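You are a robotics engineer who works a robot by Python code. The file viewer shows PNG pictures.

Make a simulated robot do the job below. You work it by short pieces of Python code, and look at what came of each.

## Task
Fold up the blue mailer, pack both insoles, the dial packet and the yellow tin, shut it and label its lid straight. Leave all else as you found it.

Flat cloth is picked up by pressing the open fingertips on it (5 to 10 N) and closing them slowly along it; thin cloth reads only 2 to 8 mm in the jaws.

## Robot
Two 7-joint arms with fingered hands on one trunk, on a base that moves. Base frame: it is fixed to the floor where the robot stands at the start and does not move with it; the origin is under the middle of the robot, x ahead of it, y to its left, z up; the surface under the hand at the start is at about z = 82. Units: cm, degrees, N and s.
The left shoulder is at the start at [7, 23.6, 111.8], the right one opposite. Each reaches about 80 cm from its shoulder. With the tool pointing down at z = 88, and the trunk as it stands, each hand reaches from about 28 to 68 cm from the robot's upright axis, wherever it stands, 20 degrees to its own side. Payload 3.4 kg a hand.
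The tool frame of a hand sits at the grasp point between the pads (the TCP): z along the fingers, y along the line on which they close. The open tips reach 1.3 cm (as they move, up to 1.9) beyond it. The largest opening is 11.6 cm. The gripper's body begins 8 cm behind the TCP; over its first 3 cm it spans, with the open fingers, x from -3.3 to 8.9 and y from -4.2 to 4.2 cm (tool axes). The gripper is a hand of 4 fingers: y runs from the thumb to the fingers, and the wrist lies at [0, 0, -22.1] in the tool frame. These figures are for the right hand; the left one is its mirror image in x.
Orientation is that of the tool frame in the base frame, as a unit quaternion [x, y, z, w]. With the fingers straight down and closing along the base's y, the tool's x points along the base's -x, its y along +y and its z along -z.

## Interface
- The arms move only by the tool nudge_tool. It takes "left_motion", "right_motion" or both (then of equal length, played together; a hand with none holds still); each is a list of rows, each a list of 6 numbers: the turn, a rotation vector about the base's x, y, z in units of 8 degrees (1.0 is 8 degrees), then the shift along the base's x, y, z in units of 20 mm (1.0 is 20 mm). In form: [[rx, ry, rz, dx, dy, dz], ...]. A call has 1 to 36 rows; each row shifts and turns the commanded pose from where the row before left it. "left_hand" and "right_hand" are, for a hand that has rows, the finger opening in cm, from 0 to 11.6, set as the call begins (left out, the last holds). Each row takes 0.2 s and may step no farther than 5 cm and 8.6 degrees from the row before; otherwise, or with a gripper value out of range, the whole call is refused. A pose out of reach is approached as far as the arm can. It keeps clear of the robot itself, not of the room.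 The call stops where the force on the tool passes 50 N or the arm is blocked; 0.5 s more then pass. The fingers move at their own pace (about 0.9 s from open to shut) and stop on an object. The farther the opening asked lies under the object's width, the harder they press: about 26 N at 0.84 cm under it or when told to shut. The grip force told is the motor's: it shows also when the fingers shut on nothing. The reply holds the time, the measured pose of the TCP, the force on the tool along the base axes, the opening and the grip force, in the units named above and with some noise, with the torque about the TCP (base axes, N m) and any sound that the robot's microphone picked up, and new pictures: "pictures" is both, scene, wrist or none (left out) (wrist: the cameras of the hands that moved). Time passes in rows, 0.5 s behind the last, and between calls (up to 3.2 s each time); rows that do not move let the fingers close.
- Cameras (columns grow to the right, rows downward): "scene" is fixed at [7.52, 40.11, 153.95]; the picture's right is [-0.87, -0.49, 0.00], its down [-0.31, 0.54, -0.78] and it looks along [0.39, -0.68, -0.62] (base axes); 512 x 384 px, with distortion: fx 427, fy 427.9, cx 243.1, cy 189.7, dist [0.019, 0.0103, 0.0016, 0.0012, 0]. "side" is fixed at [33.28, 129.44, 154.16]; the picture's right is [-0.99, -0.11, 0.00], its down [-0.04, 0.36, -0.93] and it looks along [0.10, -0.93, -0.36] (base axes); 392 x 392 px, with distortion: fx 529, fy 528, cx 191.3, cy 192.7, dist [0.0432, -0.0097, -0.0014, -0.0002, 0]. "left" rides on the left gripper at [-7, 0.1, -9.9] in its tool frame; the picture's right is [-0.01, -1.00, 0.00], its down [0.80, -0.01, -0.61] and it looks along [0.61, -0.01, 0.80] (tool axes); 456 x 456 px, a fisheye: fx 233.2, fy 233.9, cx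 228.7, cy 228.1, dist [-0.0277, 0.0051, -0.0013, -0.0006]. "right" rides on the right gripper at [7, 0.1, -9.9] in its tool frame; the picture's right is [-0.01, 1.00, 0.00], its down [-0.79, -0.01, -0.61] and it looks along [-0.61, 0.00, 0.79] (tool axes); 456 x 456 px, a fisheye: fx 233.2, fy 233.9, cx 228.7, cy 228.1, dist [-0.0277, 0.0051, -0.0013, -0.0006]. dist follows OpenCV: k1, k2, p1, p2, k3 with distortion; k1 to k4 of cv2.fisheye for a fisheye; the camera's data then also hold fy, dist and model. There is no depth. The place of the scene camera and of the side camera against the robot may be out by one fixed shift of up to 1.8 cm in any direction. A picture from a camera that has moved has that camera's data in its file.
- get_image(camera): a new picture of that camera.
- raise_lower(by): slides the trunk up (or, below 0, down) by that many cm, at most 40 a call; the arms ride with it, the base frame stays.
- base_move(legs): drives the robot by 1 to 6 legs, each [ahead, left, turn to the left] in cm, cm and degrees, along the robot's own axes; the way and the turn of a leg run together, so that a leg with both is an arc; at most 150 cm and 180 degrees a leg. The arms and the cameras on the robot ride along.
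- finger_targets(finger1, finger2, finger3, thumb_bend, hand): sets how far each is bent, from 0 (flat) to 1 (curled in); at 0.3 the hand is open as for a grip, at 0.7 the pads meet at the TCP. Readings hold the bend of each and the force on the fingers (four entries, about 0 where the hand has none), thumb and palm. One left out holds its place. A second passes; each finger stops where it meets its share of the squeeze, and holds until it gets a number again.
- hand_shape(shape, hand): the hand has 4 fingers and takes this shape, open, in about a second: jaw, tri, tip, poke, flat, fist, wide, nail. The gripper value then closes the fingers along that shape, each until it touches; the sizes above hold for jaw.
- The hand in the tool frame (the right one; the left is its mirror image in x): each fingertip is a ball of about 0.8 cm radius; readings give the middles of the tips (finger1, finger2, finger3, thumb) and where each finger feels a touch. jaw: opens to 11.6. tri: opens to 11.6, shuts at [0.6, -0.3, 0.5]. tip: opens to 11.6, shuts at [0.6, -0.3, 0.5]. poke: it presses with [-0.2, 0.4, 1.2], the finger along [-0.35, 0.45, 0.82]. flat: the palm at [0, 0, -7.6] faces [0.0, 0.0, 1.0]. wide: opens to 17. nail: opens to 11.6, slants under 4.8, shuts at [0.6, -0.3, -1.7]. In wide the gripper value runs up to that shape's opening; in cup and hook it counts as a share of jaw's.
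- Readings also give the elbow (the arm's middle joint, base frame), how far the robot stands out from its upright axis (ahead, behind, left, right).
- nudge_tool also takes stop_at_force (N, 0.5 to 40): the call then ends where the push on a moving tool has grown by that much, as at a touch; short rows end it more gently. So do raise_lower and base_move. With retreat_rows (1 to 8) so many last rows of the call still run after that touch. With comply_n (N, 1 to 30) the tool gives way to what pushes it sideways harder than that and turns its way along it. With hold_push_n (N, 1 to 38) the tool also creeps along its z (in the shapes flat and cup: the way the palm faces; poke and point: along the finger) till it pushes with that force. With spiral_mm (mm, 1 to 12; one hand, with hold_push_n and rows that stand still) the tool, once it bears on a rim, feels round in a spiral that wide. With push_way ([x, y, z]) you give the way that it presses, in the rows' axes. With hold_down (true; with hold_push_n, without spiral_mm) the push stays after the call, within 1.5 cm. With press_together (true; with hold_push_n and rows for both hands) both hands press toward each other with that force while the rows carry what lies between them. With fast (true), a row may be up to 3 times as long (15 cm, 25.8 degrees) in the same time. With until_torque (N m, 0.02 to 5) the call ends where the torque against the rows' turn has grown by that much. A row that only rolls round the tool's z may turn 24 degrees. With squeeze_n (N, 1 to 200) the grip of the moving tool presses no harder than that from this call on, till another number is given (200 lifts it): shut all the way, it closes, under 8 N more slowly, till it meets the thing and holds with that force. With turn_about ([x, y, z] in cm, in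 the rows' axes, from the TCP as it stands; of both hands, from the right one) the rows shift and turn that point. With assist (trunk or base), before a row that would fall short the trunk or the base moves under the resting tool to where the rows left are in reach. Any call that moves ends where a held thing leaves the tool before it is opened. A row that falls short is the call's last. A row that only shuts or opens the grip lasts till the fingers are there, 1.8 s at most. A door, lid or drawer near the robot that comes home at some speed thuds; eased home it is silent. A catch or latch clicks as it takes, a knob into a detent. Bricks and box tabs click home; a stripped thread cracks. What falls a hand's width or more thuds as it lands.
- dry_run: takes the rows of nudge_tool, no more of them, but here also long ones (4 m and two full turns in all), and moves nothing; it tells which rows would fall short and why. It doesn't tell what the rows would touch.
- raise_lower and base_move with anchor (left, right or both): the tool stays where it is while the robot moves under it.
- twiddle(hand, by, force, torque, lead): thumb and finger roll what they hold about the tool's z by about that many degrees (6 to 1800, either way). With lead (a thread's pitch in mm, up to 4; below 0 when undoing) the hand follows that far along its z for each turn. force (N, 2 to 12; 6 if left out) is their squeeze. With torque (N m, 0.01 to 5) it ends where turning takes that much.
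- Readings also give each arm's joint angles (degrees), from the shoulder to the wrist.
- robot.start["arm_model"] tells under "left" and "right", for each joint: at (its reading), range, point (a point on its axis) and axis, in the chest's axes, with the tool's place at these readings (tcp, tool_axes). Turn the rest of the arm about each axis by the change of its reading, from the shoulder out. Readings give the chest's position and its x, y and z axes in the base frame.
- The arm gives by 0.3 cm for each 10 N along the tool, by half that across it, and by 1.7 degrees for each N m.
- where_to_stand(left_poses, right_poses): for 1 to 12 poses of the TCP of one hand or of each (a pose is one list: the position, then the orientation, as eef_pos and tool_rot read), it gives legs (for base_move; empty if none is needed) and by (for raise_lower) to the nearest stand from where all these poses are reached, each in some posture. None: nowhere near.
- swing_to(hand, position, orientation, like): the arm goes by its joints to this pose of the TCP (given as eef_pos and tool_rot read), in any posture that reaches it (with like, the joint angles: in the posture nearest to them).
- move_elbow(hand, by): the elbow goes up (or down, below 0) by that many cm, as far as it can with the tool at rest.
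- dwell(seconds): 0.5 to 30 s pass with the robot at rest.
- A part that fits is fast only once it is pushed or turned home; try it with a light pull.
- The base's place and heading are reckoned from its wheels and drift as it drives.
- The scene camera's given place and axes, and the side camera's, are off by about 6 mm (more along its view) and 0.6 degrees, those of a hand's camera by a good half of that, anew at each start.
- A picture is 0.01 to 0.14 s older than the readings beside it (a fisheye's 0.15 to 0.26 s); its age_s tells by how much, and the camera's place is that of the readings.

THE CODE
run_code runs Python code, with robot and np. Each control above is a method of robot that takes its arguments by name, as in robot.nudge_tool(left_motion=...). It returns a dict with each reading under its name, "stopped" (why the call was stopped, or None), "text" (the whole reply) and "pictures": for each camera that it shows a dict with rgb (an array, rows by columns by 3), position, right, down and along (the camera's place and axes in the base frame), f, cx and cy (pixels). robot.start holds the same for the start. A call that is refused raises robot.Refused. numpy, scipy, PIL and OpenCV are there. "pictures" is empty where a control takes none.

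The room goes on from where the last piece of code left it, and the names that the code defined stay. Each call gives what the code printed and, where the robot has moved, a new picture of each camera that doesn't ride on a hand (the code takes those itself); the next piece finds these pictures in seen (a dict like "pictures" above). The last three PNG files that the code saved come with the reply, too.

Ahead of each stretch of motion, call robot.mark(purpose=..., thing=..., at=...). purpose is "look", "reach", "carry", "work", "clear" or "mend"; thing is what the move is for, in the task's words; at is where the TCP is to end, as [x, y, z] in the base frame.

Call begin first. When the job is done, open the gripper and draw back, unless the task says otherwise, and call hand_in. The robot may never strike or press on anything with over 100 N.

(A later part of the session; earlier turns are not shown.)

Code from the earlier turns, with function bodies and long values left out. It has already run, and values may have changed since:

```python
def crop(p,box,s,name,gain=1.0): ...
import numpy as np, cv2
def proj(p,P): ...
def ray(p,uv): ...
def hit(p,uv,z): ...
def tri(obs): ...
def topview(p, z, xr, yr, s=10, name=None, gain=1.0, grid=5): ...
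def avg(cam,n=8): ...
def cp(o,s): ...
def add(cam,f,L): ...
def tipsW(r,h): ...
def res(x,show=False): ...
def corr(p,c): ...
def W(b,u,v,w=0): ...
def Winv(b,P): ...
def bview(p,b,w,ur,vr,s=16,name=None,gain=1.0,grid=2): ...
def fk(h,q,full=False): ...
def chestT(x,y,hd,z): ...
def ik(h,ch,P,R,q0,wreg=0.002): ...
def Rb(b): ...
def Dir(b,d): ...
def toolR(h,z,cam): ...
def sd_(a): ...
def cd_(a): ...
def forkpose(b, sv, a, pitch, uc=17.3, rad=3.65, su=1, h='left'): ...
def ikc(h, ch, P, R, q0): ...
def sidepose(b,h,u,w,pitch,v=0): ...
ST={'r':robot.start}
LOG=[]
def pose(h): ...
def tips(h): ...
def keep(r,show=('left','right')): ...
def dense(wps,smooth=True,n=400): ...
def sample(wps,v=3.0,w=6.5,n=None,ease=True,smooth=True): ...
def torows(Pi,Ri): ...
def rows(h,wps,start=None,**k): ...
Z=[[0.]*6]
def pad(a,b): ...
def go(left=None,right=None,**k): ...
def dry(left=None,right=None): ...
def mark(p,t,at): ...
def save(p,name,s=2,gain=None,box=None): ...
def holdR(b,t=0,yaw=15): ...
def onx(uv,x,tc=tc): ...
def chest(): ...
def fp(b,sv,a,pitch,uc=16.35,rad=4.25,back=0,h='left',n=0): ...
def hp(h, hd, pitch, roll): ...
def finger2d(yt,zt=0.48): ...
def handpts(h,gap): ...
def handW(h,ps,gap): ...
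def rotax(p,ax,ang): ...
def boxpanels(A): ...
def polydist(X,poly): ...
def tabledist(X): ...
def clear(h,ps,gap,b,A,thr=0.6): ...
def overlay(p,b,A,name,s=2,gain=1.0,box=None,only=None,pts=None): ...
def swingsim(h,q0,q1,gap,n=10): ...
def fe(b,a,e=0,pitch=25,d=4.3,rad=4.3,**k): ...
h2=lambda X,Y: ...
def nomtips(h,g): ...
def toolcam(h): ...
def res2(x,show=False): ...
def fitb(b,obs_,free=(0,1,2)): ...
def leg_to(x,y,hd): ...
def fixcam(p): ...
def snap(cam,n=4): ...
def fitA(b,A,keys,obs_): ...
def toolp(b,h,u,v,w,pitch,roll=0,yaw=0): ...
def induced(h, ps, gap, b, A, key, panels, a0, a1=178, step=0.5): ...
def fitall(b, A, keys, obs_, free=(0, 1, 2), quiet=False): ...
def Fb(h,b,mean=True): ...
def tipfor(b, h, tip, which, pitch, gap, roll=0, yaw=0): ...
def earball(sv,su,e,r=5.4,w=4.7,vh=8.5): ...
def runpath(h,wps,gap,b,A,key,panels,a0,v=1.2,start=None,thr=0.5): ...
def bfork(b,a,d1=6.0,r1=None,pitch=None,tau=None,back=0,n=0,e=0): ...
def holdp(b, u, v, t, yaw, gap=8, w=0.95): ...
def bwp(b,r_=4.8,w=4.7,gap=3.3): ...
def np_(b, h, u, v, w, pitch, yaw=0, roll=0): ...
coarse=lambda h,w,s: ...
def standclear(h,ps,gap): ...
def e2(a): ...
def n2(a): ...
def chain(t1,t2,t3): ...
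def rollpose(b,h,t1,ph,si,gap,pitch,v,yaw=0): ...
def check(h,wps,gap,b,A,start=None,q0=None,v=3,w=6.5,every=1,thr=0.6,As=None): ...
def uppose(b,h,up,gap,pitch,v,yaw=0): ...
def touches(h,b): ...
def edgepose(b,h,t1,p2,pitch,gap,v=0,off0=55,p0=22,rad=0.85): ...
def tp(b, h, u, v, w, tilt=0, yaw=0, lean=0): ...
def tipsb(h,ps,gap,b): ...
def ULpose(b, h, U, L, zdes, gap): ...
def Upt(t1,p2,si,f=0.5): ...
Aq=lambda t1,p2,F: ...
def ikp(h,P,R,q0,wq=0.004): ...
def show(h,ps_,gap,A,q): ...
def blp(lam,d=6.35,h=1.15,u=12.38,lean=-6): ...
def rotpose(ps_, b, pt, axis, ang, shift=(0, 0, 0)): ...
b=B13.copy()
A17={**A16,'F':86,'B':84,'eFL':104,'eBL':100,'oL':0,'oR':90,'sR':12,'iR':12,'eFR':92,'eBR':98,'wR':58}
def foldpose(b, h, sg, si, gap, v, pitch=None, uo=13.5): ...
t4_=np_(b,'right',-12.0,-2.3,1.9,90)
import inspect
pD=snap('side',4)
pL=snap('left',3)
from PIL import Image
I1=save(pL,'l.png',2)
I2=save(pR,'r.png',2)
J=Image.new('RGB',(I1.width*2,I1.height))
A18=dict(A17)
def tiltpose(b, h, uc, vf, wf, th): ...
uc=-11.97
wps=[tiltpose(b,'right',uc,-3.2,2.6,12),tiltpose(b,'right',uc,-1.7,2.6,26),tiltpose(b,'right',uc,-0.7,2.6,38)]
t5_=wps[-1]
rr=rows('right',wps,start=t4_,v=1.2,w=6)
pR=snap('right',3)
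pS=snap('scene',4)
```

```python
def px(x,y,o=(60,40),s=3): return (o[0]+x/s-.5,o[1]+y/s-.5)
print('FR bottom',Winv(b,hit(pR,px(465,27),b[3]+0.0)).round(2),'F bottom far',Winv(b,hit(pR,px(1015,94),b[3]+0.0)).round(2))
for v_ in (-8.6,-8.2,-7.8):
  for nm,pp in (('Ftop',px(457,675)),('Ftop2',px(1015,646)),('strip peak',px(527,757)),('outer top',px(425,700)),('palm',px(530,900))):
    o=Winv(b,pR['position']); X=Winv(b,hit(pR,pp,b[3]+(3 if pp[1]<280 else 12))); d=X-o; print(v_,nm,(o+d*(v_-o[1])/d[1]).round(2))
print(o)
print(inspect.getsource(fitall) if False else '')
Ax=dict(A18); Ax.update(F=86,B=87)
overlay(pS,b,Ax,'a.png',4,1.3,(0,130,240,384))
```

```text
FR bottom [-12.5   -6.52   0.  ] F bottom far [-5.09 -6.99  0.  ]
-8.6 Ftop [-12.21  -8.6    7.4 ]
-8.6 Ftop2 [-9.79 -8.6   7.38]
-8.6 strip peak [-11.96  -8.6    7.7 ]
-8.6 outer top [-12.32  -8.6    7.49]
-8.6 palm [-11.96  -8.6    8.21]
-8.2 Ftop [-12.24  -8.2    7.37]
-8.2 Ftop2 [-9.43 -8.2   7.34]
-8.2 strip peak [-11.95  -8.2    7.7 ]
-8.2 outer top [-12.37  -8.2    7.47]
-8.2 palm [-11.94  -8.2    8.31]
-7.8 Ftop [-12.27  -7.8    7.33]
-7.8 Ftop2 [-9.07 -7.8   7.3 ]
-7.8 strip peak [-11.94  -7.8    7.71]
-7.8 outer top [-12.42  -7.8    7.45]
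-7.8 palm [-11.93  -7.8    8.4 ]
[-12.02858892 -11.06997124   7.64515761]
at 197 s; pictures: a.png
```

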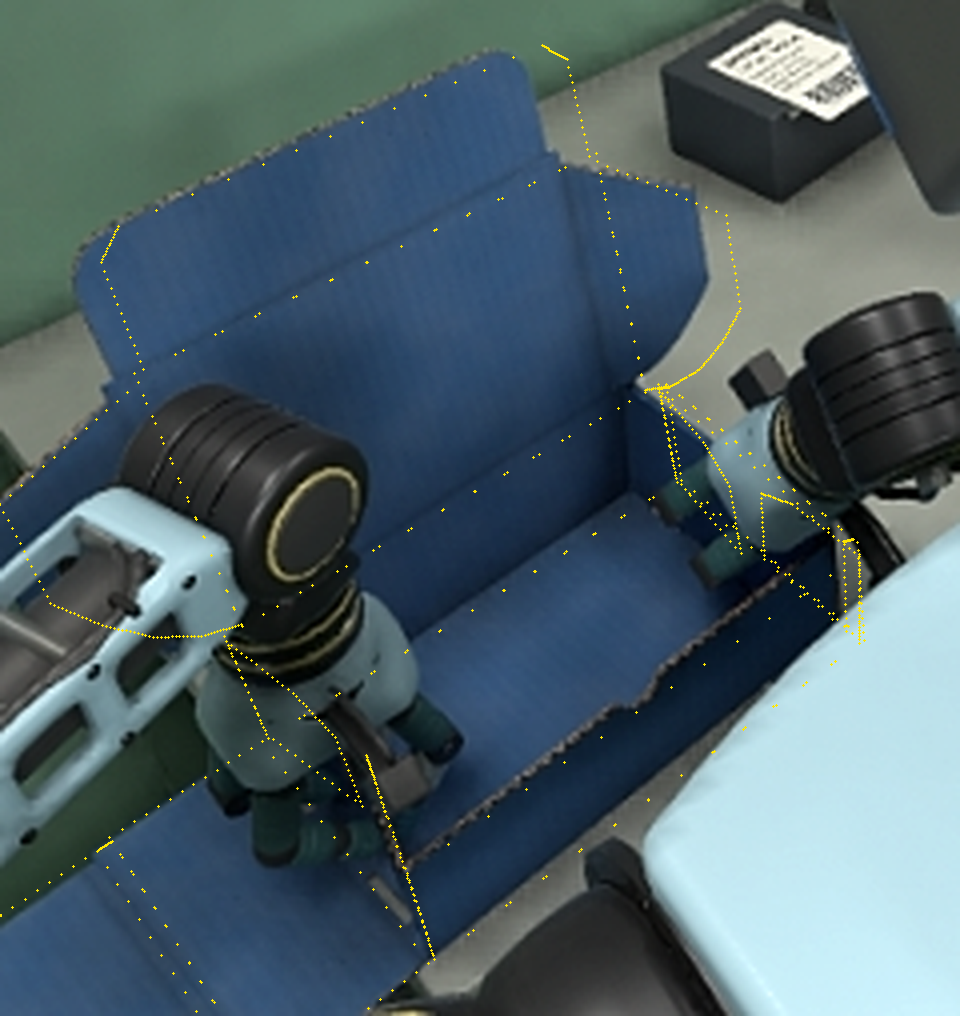

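```python
o_=W(b,0.35,0.79,0); B14=np.array([o_[0],o_[1],b[2]+3.6,b[3]]); b=B14
print(touches('right',b)); print(Winv(b,tips('right')).round(2))
overlay(pS,b,Ax,'a.png',4,1.3,(0,130,240,384))
uc=-12.3
t6_=tiltpose(b,'right',uc,-0.55,2.35,38)
rr=rows('right',[t6_],start=t5_,n=3)
print(np.round(rr,2)); dry(right=rr)
```

```text
[(0, [-11.16, -2.1, 2.42], [-0.74, 0.11, -0.11]), (3, [-12.62, -2.18, 2.63], [0.84, 0.15, 0.16])]
[[-10.42  -2.21   2.53]
 [-10.69   0.88   4.95]
 [-13.5    0.66   4.82]
 [-13.46  -2.33   2.47]]
[[-0.    0.    0.15  0.28 -0.06 -0.04]
 [ 0.   -0.    0.15  0.28 -0.06 -0.04]
 [ 0.    0.    0.15  0.28 -0.06 -0.04]]
dry [3] every row is in reach
right fingertips at the last pose, as now bent (base frame): [[51.6, -7.5, 84.5], [54.5, -8.1, 86.8], [53.9, -10.9, 86.8], [51.0, -10.4, 84.5]]
at 197 s; pictures: scene, side, a.png
```

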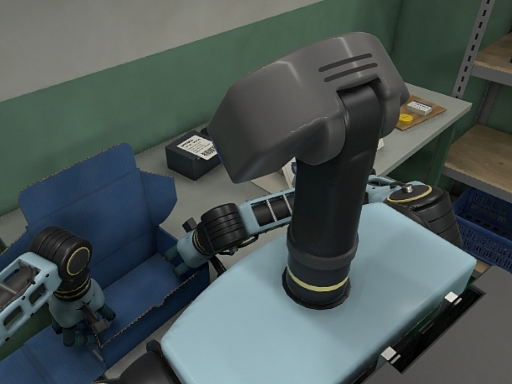

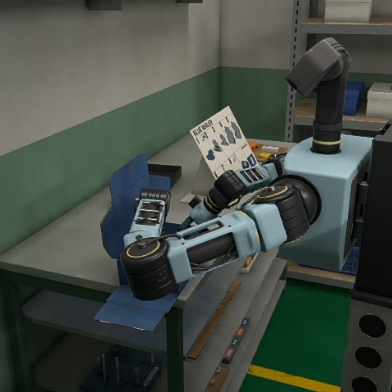

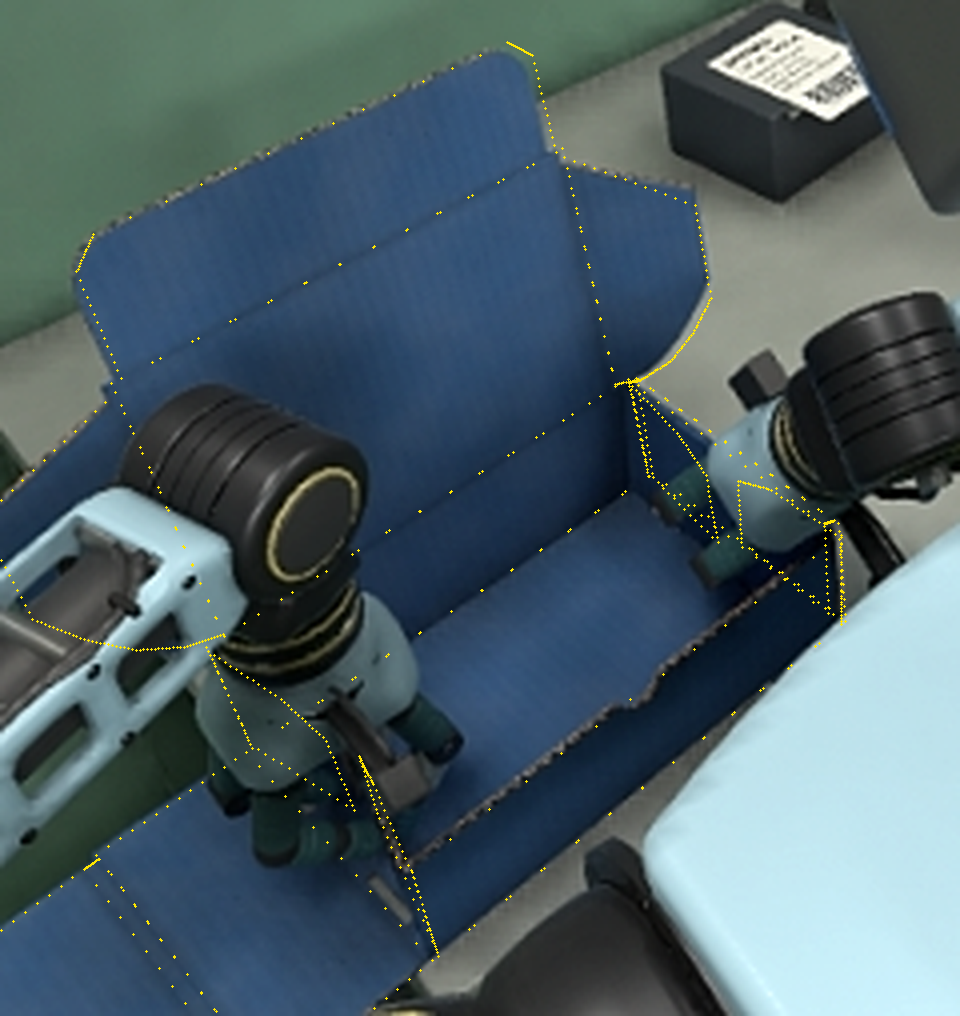

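```python
uc=-12.2
t6_=tiltpose(b,'right',uc,-0.55,2.35,38)
rr=rows('right',[t6_],start=t5_,n=3)
mark('work','blue mailer, right side wall',t6_[0])
r=go(right=rr)
print(Winv(b,tips('right')).round(2)); print(touches('right',b))
pR=snap('right',3)
overlay(pR,b,Ax,'b.png',3,2.2,(60,0,400,400),only=('F','oR','sR'))
print(Winv(b,pR['position']))
```

```text
t 198.2 stopped: None
  | right joints allow a turn about the tool's z of: [20.0, -360.0]
  | stops so far: 1
  left P [56.7, 13.72, 83.98] F [2.1, -1.3, 17.1] T [-0.29, 0.24, 0.1] gap 0.05 grip 25.8 ff [22.9, 10.0, 11.0, 0.1, 8.3, 0.1] q [68.3, 52.6, -77.1, 119.4, 71.6, -91.8, -19.3]
    left_touch [[-2.13, 1.34, 1.12], [1.73, 0.75, 0.41], [1.97, 0.33, 0.02], [-2.1, 0.55, -0.11]]
  right P [52.53, -9.38, 85.97] F [0.5, 1.3, 0.8] T [0.03, 0.03, -0.08] gap 1.49 grip 1.8 ff [1.1, 0.0, 0.4, 0.1, 0.1, 0.1] q [57.5, 35.0, -76.3, 125.1, -151.7, 89.0, 162.5]
    right_touch [[1.92, 1.25, 0.43], None, [-1.92, -0.4, 0.38], None]
[[-10.46  -0.42   2.29]
 [-10.72   2.56   4.68]
 [-13.46   2.47   4.63]
 [-13.58  -0.53   2.3 ]]
[(0, [-11.03, -0.49, 2.32], [-0.57, -0.07, 0.02]), (2, [-12.69, 2.49, 4.72], [0.77, 0.02, 0.09])]
[-12.33430097 -10.80563945   7.44545613]
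at 198 s; pictures: scene, side, b.png
```

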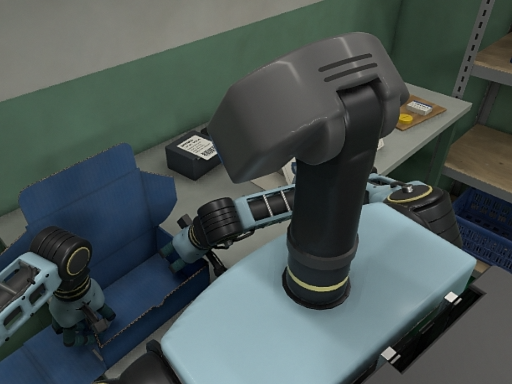

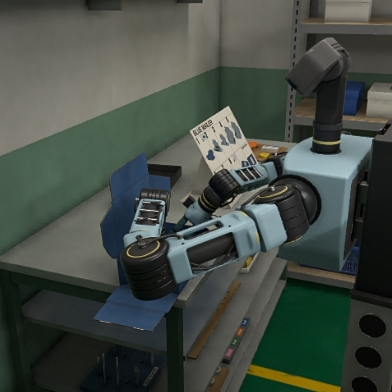

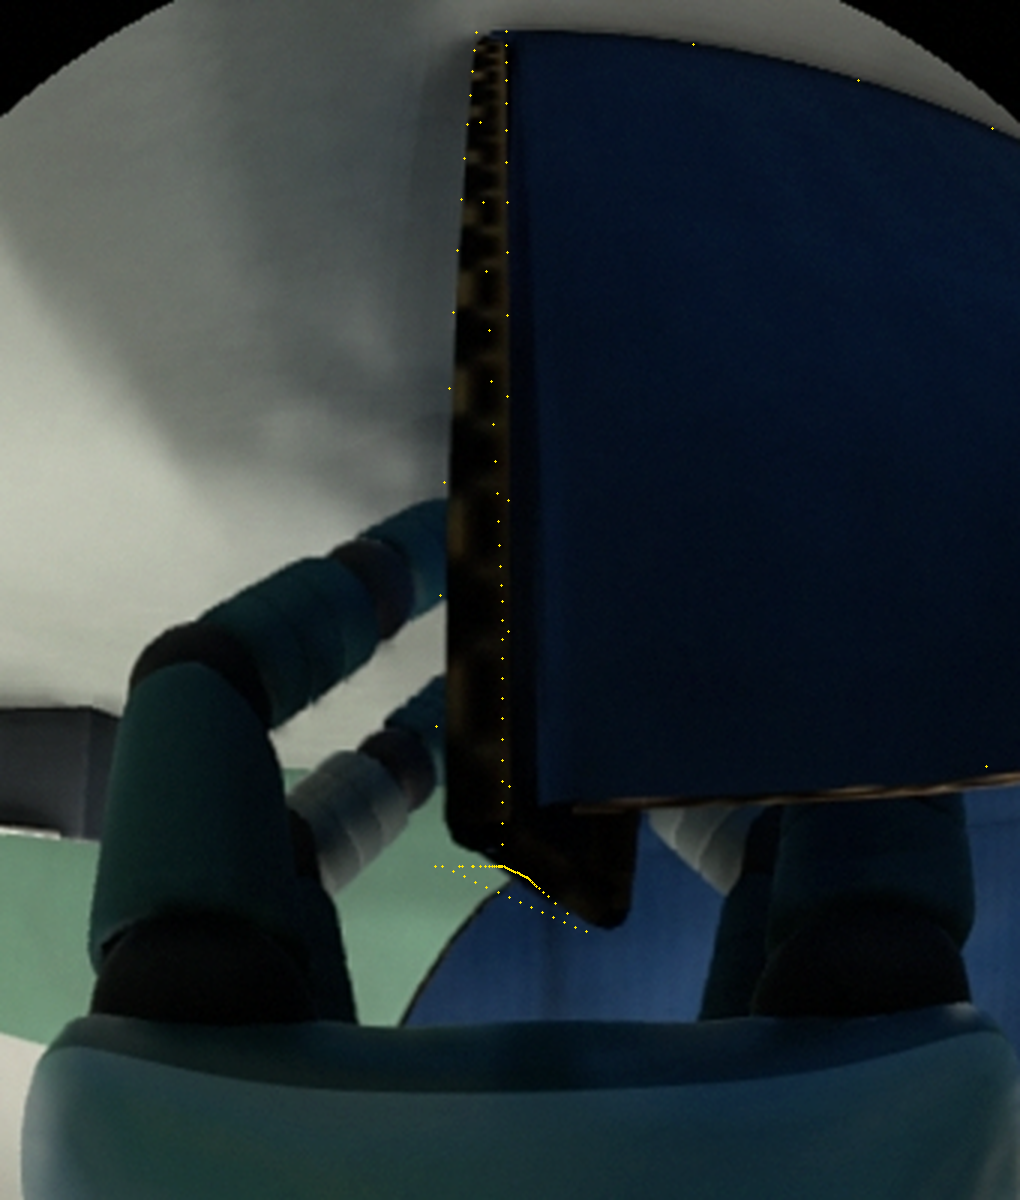

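```python
rr=Z+[[0,0,0,0,0,-0.075]]*13
mark('work','blue mailer, right tabs',t6_[0]+[0,0,-1.2])
r=go(right=rr,right_hand=0,squeeze_n=10,stop_at_force=28)
print(r['text'])
print(Winv(b,tips('right')).round(2)); print(touches('right',b))
pR=snap('right',3)
overlay(pR,b,Ax,'b.png',3,2.2,(60,0,400,400),only=('F','oR','sR'))
```

```text
t 201.3 stopped: None
  | right joints allow a turn about the tool's z of: [20.0, -360.0]
  | stops so far: 1
  left P [56.69, 13.73, 83.98] F [3.9, 0.7, 16.0] T [-0.29, 0.27, 0.12] gap 0.05 grip 25.7 ff [22.7, 9.8, 10.9, 0.0, 8.6, 0.0] q [68.3, 52.5, -77.1, 119.1, 71.6, -91.8, -19.4]
    left_touch [[-2.1, 1.31, 0.96], [1.68, 0.71, 0.47], [1.96, 0.31, -0.06], [-2.07, 0.48, 0.0]]
  right P [52.45, -9.44, 84.89] F [0.7, -3.1, 23.3] T [0.1, 0.15, -0.01] gap 1.07 grip 10.2 ff [7.2, 8.6, 10.0, 0.0, 8.7, 3.0] q [56.1, 35.6, -77.3, 124.5, -154.0, 86.9, 162.4]
    right_touch [[1.95, 0.62, 0.19], [-1.89, 0.58, 0.27], [-1.97, -0.33, 0.31], [1.78, -0.38, 0.29]]
clock: 201.3
left_eef_pos: [56.69, 13.73, 83.98]
left_tool_rot: [0.99, -0.136, 0.042, -0.004]
left_force: [3.9, 0.7, 16.0]
left_wrist_torque: [-0.29, 0.27, 0.12]
left_finger_gap: 0.05
left_grasp_force: 25.7
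left_shape: fingers
left_bend: [0.66, 0.67, 0.74, 0.82]
left_finger forces: [22.7, 9.8, 10.9, 0.0, 8.6, 0.0]
left_fingertips: [[-1.85, 1.44, 0.57], [1.93, 1.15, 0.41], [1.85, -0.18, -0.02], [-1.99, -0.1, -0.17]]
left_touch: [[-2.1, 1.31, 0.96], [1.68, 0.71, 0.47], [1.96, 0.31, -0.06], [-2.07, 0.48, 0.0]]
left_joint angles: [68.3, 52.5, -77.1, 119.1, 71.6, -91.8, -19.4]
left_elbow: [50.16, 44.12, 105.36]
right_eef_pos: [52.45, -9.44, 84.89]
right_tool_rot: [0.1, 0.938, -0.035, 0.329]
right_force: [0.7, -3.1, 23.3]
right_wrist_torque: [0.1, 0.15, -0.01]
right_finger_gap: 1.07
right_grasp_force: 10.2
right_shape: jaw
right_bend: [0.68, 0.68, 0.7, 0.68]
right_finger forces: [7.2, 8.6, 10.0, 0.0, 8.7, 3.0]
right_fingertips: [[1.87, 1.19, 0.21], [-1.85, 1.26, 0.32], [-1.89, -0.83, 0.32], [1.79, -0.75, 0.3]]
right_touch: [[1.95, 0.62, 0.19], [-1.89, 0.58, 0.27], [-1.97, -0.33, 0.31], [1.78, -0.38, 0.29]]
right_joint angles: [56.1, 35.6, -77.3, 124.5, -154.0, 86.9, 162.4]
right_elbow: [22.53, -32.1, 99.0]
right joints allow a turn about the tool's z of: [20.0, -360.0]
trunk travel left (down, up): [-62.4, 31.6]
robot x, y, heading: [11.24, 12.67, -21.6]
stands out: [49.7, 26.3, 50.2, 43.7]
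chest position: [11.08, 12.73, 111.61]
chest axes: [[0.9291, -0.3699, 0.0005], [0.3699, 0.9291, 0.0001], [-0.0005, 0.0001, 1.0]]
stops so far: 1
[[-11.17  -0.65   1.43]
 [-11.09   2.32   3.67]
 [-13.18   2.36   3.69]
 [-13.11  -0.53   1.41]]
[(0, [-11.74, -0.72, 1.39], [-0.57, -0.07, -0.03]), (1, [-11.77, 2.33, 3.73], [-0.68, 0.0, 0.06]), (2, [-12.68, 2.42, 3.75], [0.5, 0.05, 0.06]), (3, [-12.74, -0.52, 1.42], [0.37, 0.0, 0.01])]
at 201 s; pictures: scene, side, b.png
```

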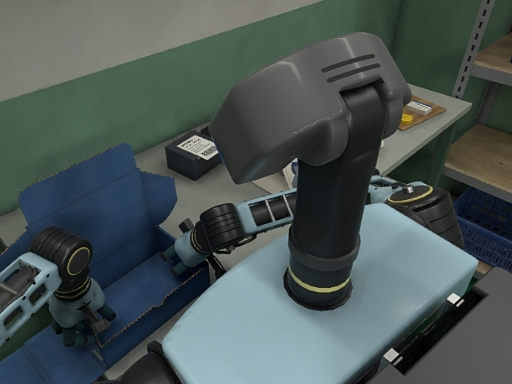

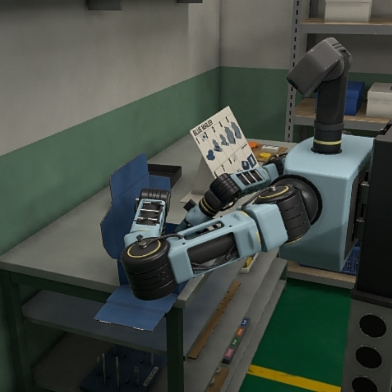

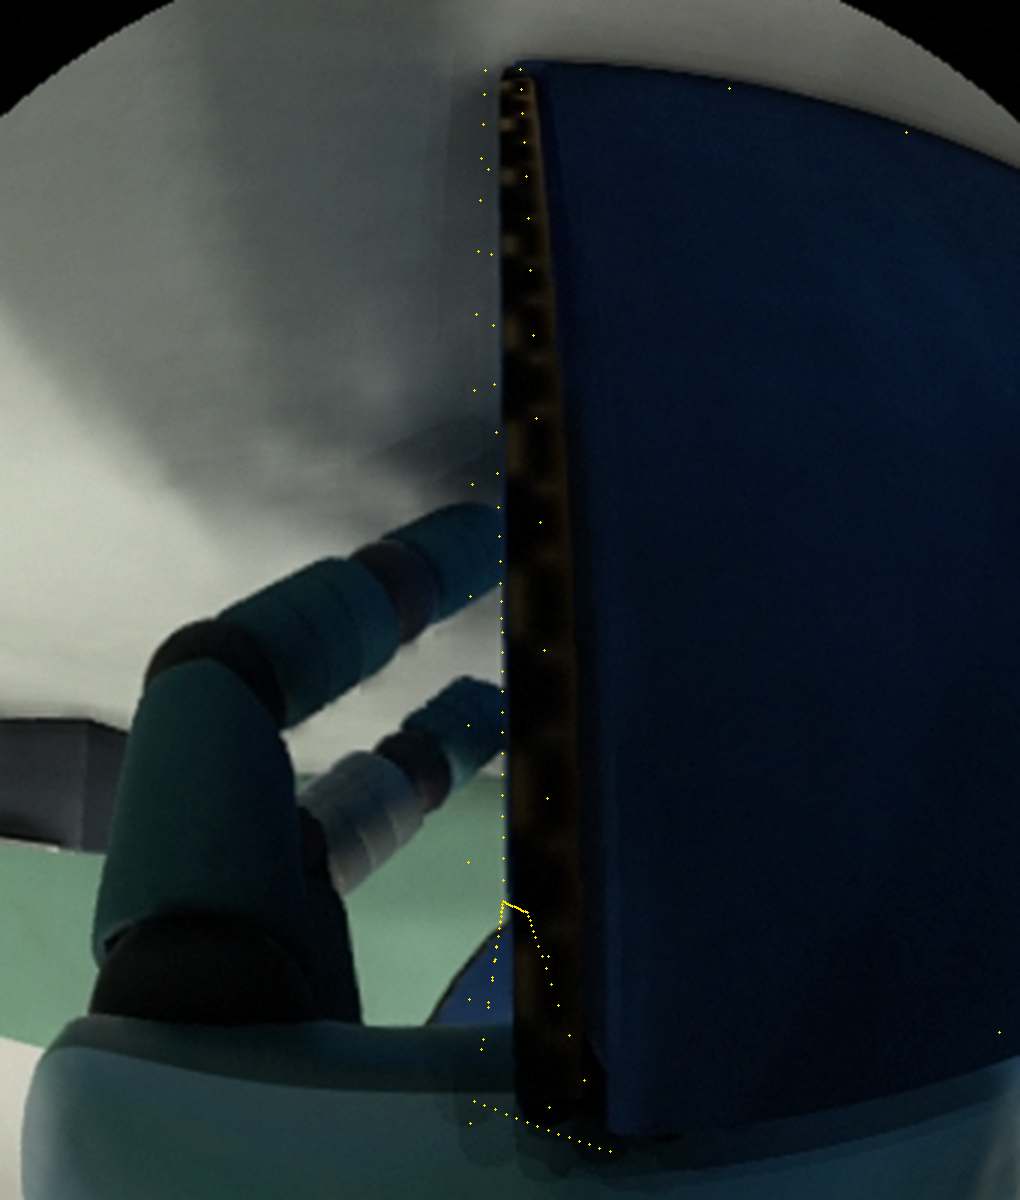

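```python
rr=[[0,0,0,0,0,-0.06]]*5
r=go(right=rr,squeeze_n=6,right_hand=0,stop_at_force=20)
print(Winv(b,tips('right')).round(2)); print(touches('right',b))
pR=snap('right',3)
overlay(pR,b,Ax,'b.png',3,3.0,(60,0,400,456),only=('F','oR','sR'))
```

```text
t 202.8 stopped: None
  | right joints allow a turn about the tool's z of: [20.0, -360.0]
  | stops so far: 1
  left P [56.68, 13.74, 83.98] F [5.1, -0.5, 15.1] T [-0.28, 0.22, 0.1] gap 0.05 grip 26.2 ff [22.7, 9.8, 10.8, 0.0, 8.4, 0.0] q [68.2, 52.5, -77.1, 119.0, 71.5, -91.7, -19.4]
    left_touch [[-2.03, 1.28, 1.09], [1.71, 0.68, 0.48], [2.02, 0.3, 0.02], [-2.06, 0.52, -0.13]]
  right P [52.59, -9.32, 84.53] F [3.3, -4.4, 34.0] T [0.35, 0.63, 0.0] gap 1.04 grip 6.2 ff [16.3, 4.2, 6.0, 0.0, 4.9, 11.4] q [55.8, 35.6, -77.1, 124.0, -153.4, 86.4, 162.2]
    right_touch [[2.15, 1.07, 0.93], [-1.9, 0.6, 0.3], [-1.97, -0.29, 0.29], [1.83, -0.25, 0.37]]
[[-11.02  -0.56   1.09]
 [-10.95   2.44   3.3 ]
 [-13.11   2.54   3.41]
 [-13.15  -0.42   0.9 ]]
[(0, [-11.13, -0.33, 0.35], [-0.11, 0.22, -0.74]), (1, [-11.61, 2.47, 3.34], [-0.66, 0.03, 0.04]), (2, [-12.5, 2.53, 3.38], [0.61, -0.02, -0.03]), (3, [-12.46, -0.42, 0.98], [0.69, -0.0, 0.08])]
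at 203 s; pictures: scene, side, b.png
```

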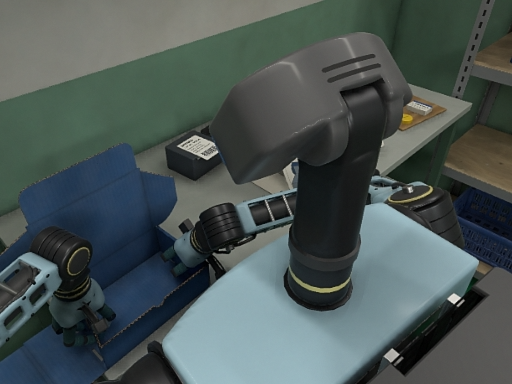

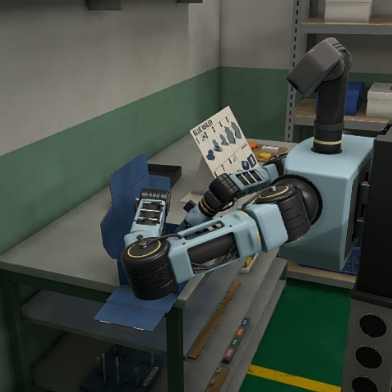

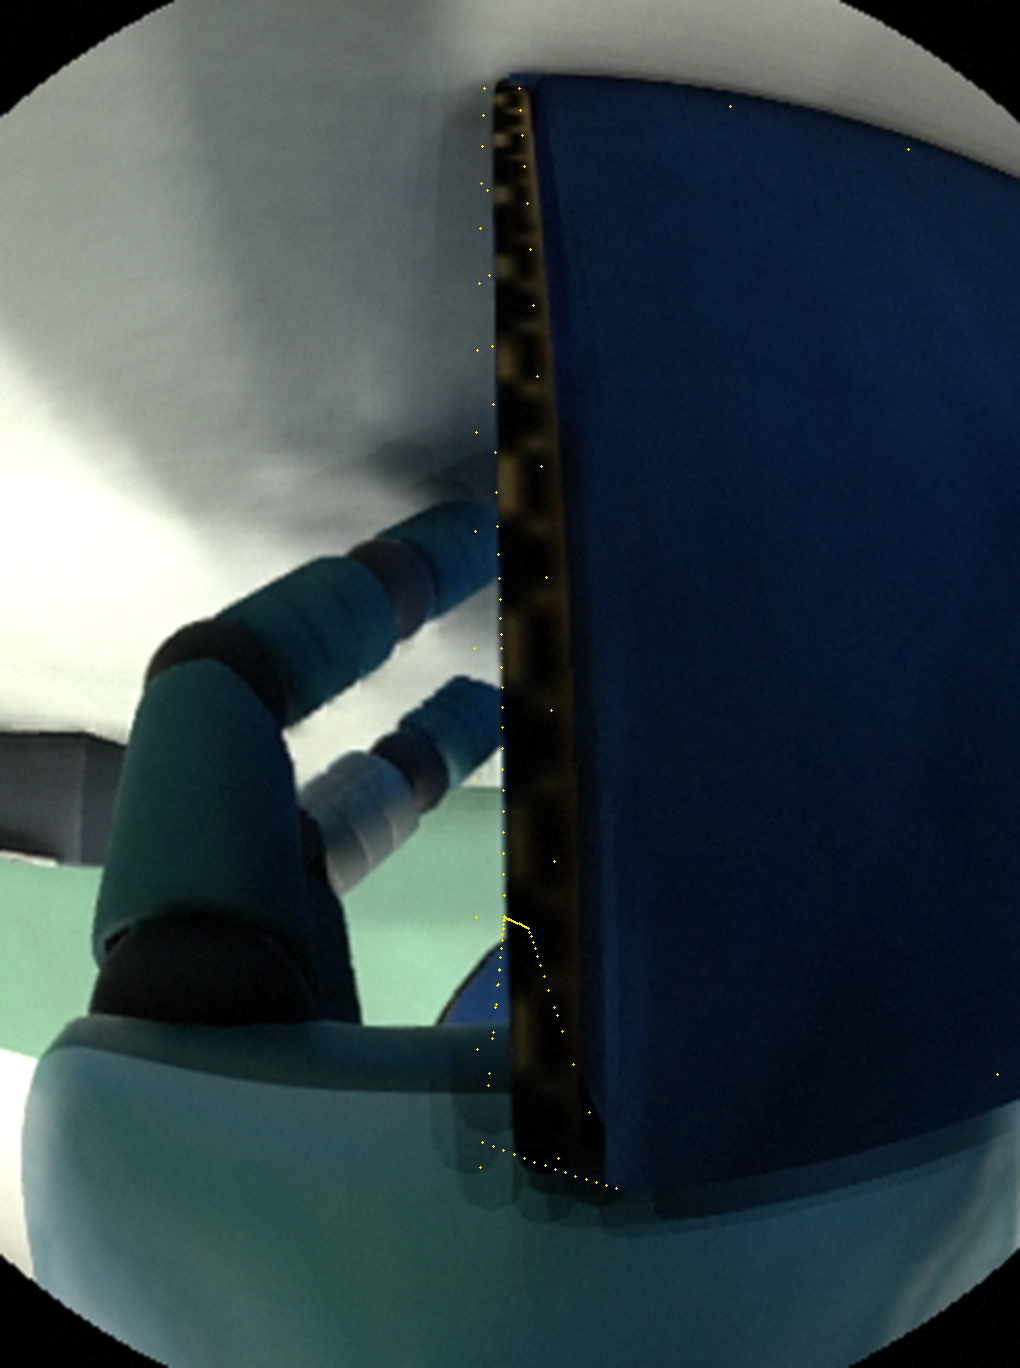

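```python
pS=snap('scene',8); pL=snap('left',8)
pts=[W(b,-12.07,v_,0.1) for v_ in (-5.8,-2.6,2.6,5.8)]
overlay(pS,b,Ax,'a.png',12,2.0,(145,210,220,290),only=('xx',),pts=pts)
overlay(pL,b,Ax,'b.png',8,2.2,(0,150,110,330),only=('xx',),pts=pts)
print([ (L_['clock'],[k for k in L_ if 'sound' in k]) for L_ in LOG[-6:]])
print(set(k for L_ in LOG for k in L_))
```

```text
[(192.7, []), (194.7, []), (196.9, []), (198.2, []), (201.3, []), (202.8, [])]
{'right_shape', 'right_bend', 'right_joint angles', 'right_fingertips', 'stands out', 'right_finger_gap', 'right_grasp_force', 'right_eef_pos', 'left_bend', 'stopped in row 9 (left hand)', 'right_touch', 'left hand out of reach, approached as far as the arm can', "right joints allow a turn about the tool's z of", 'left_fingertips', 'right_elbow', 'left_joint angles', 'left_finger_gap', 'right_force', 'left_eef_pos', 'left_tool_rot', 'left_still pressing with', 'chest position', 'right_mean force', "left joints allow a turn about the tool's z of", 'stopped', 'stops so far', 'left_mean force', 'clock', 'left_shape', 'right_tool_rot', 'right_wrist_torque', 'right_still pressing with', 'left_touch', 'the left forearm leant on something, up to 21 N', 'stopped in row 2 (right hand)', 'left_elbow', 'chest axes', 'left_grasp_force', 'the left forearm leant on something, up to 11 N', 'left_finger forces', 'left_force', 'left_wrist_torque', 'right_finger forces', 'trunk travel left (down, up)', 'text', 'robot x, y, heading', 'stopped (left hand)'}
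at 203 s; pictures: a.png, b.png
```

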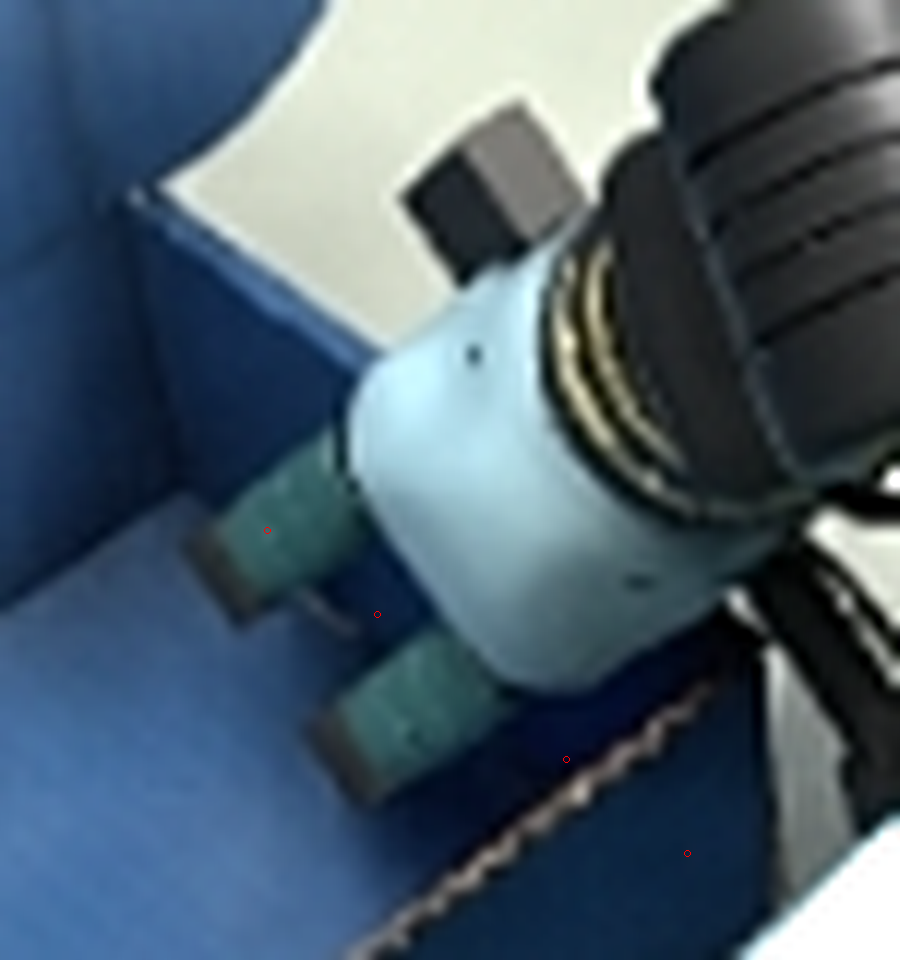

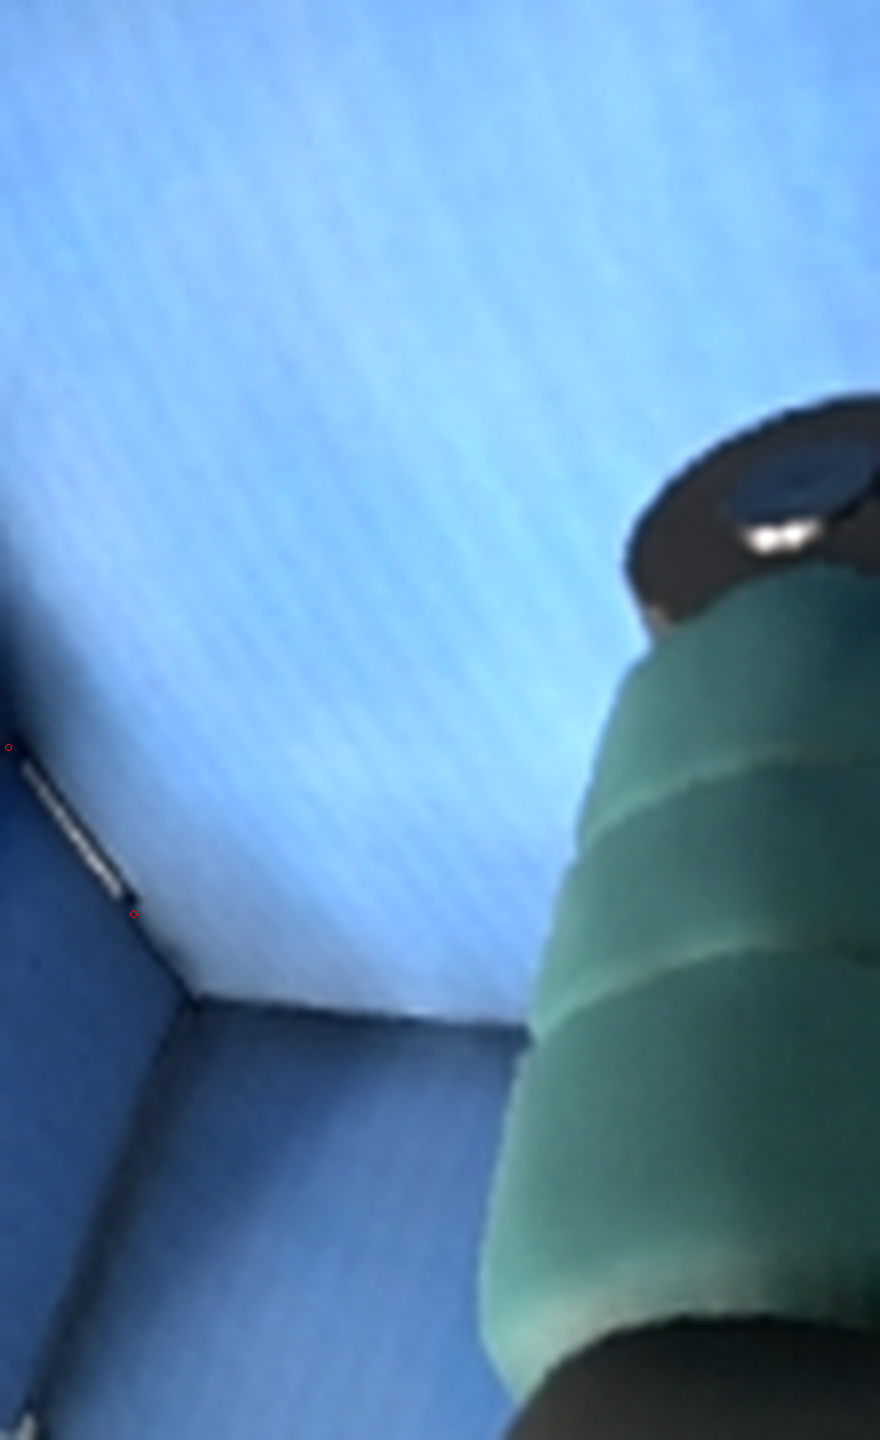

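```python
t7_=(t6_[0]+[0,0,-2.55],t6_[1])
R2=tiltpose(b,'right',uc,0,0,43.5)[1]; pv=np.array([2.3,0,-7.8])
t8_=(t7_[0]+t7_[1]@pv-R2@pv,R2)
rr=rows('right',[t8_],start=t7_,n=3,ease=False)
print(np.round(rr,2)); 
mark('work','blue mailer, right tabs',t8_[0]+[0,0,1])
r=go(right=rr)
print(Winv(b,tips('right')).round(2)); print(touches('right',b))
pS=snap('scene',8); pL=snap('left',8); pR=snap('right',3)
overlay(pS,b,Ax,'a.png',12,2.0,(145,210,220,290),only=('xx',),pts=pts)
overlay(pL,b,Ax,'b.png',8,2.2,(0,220,70,340),only=('xx',),pts=pts)
```

```text
[[-0.05 -0.22 -0.    0.07 -0.02  0.11]
 [-0.05 -0.22 -0.    0.07 -0.02  0.11]
 [-0.05 -0.22 -0.    0.07 -0.02  0.11]]
t 203.9 stopped: None
  | right joints allow a turn about the tool's z of: [10.0, -360.0]
  | stops so far: 1
  left P [56.68, 13.73, 83.98] F [4.6, 1.0, 15.2] T [-0.26, 0.21, 0.06] gap 0.05 grip 25.9 ff [22.1, 10.0, 10.8, 0.0, 8.7, 0.0] q [68.3, 52.5, -77.1, 119.1, 71.7, -91.9, -19.4]
    left_touch [[-2.16, 1.28, 1.01], [1.64, 0.71, 0.43], [1.96, 0.31, 0.04], [-2.11, 0.54, -0.03]]
  right P [52.63, -9.41, 84.68] F [-2.2, -5.5, 24.9] T [0.55, 2.29, 0.1] gap 1.02 grip 6.2 ff [2.0, 3.0, 4.8, 0.1, 4.9, 27.0] q [56.6, 36.1, -78.7, 124.9, -155.4, 85.7, 163.3]
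    right_touch [[1.9, 0.62, 0.12], [-1.85, 0.59, 0.28], [-1.91, -0.37, 0.44], [1.9, -0.3, 0.4]]
[[-11.11  -0.46   1.19]
 [-11.02   2.46   3.49]
 [-13.17   2.57   3.63]
 [-13.24  -0.3    1.01]]
[(0, [-11.68, -0.53, 1.24], [-0.57, -0.07, 0.05]), (1, [-11.69, 2.44, 3.52], [-0.67, -0.02, 0.03]), (2, [-12.64, 2.6, 3.44], [0.53, 0.03, -0.19]), (3, [-12.6, -0.34, 1.02], [0.64, -0.04, 0.01])]
at 204 s; pictures: scene, side, a.png, b.png
```

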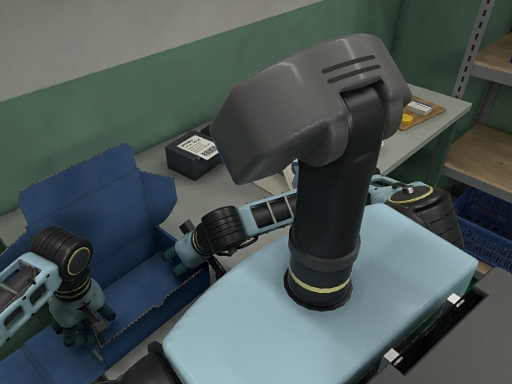

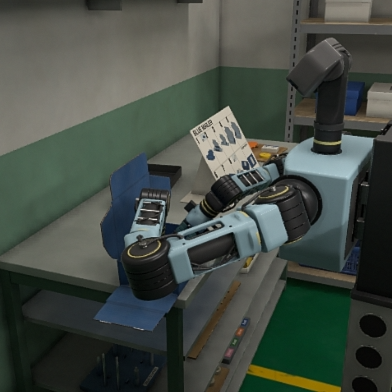

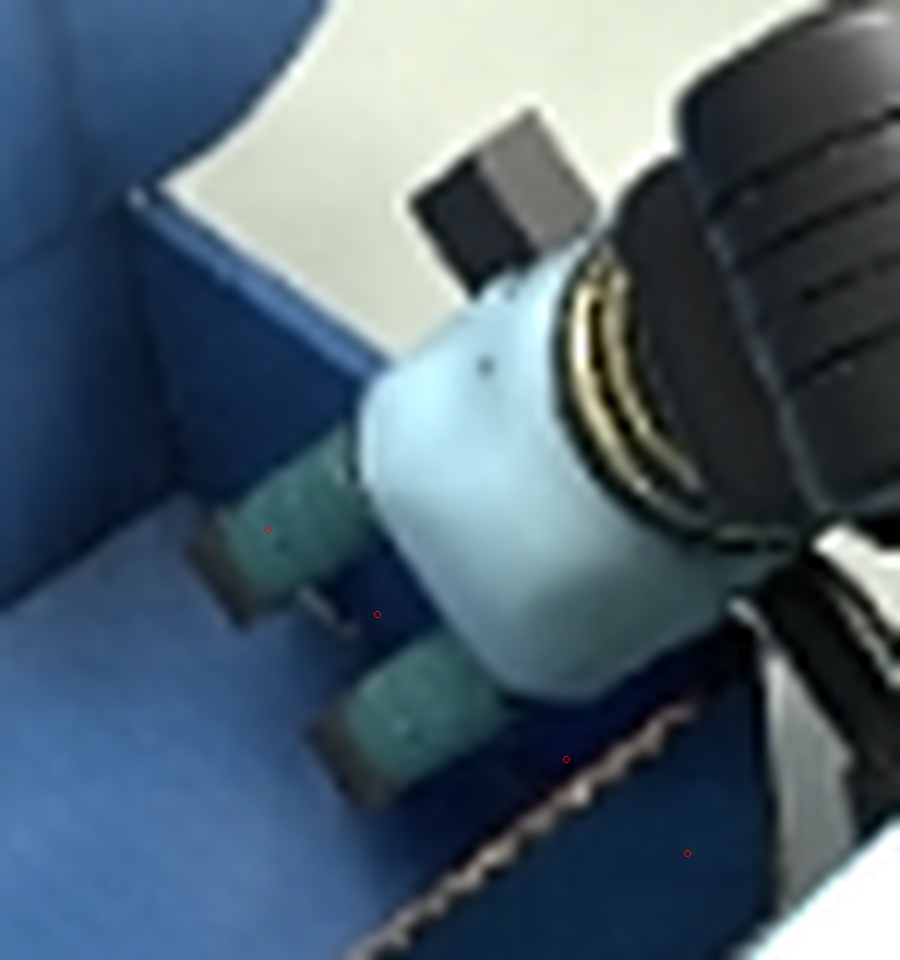

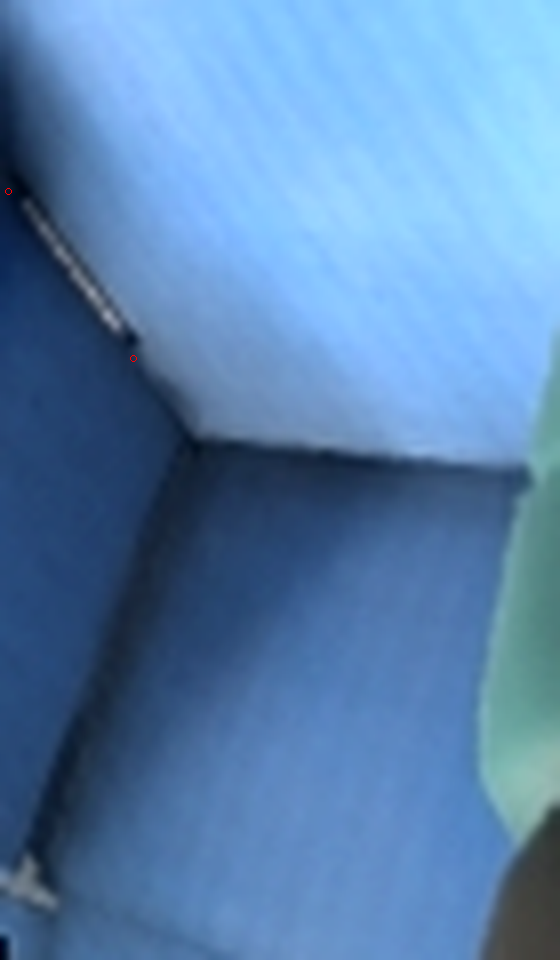

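```python
r=go(right=Z*2,right_hand=0,squeeze_n=200)
print(Winv(b,tips('right')).round(2)); print(touches('right',b))
pL2=snap('left',8)
I0=Image.open('l.png').crop((0,440,140,680)).resize((560,960),Image.BICUBIC); I0=Image.fromarray(np.clip(np.array(I0)[...,:3]*2.2,0,255).astype('uint8'))
I1=crop(pL,(0,220,70,340),8,'t.png',2.2); I2=crop(pL2,(0,220,70,340),8,'t.png',2.2)
J=Image.new('RGB',(1680,960)); [J.paste(I,(560*i,0)) for i,I in enumerate((I0,I1,I2))]; J.save('a.png')
```

```text
t 204.6 stopped: None
  | right joints allow a turn about the tool's z of: [10.0, -360.0]
  | stops so far: 1
  left P [56.68, 13.74, 83.98] F [4.2, 1.2, 14.6] T [-0.23, 0.25, 0.06] gap 0.05 grip 25.6 ff [22.1, 9.9, 10.9, 0.1, 8.5, 0.0] q [68.3, 52.5, -77.1, 119.1, 71.7, -91.9, -19.4]
    left_mean force [4.51, 1.24, 15.36]
    left_touch [[-2.05, 1.28, 1.02], [1.7, 0.72, 0.47], [1.99, 0.4, -0.06], [-2.14, 0.5, -0.05]]
  right P [52.65, -9.43, 84.65] F [-1.9, -4.2, 23.0] T [0.57, 2.24, 0.08] gap 1.08 grip 25.6 ff [20.1, 20.6, 21.9, 0.0, 22.4, 30.1] q [56.6, 36.1, -78.7, 124.8, -155.2, 85.6, 163.2]
    right_mean force [-2.05, -5.6, 24.03]
    right_touch [[1.89, 0.62, 0.18], [-1.84, 0.64, 0.33], [-1.87, -0.3, 0.35], [1.94, -0.33, 0.27]]
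[[-11.2   -0.47   1.16]
 [-11.21   2.5    3.48]
 [-13.1    2.62   3.48]
 [-13.16  -0.4    1.03]]
[(0, [-11.7, -0.47, 1.17], [-0.5, 0.01, 0.01]), (1, [-11.65, 2.49, 3.45], [-0.44, -0.01, -0.04]), (2, [-12.59, 2.54, 3.45], [0.51, -0.08, -0.03]), (3, [-12.65, -0.44, 1.07], [0.51, -0.04, 0.04])]
at 205 s; pictures: scene, side, t.png, a.png
```

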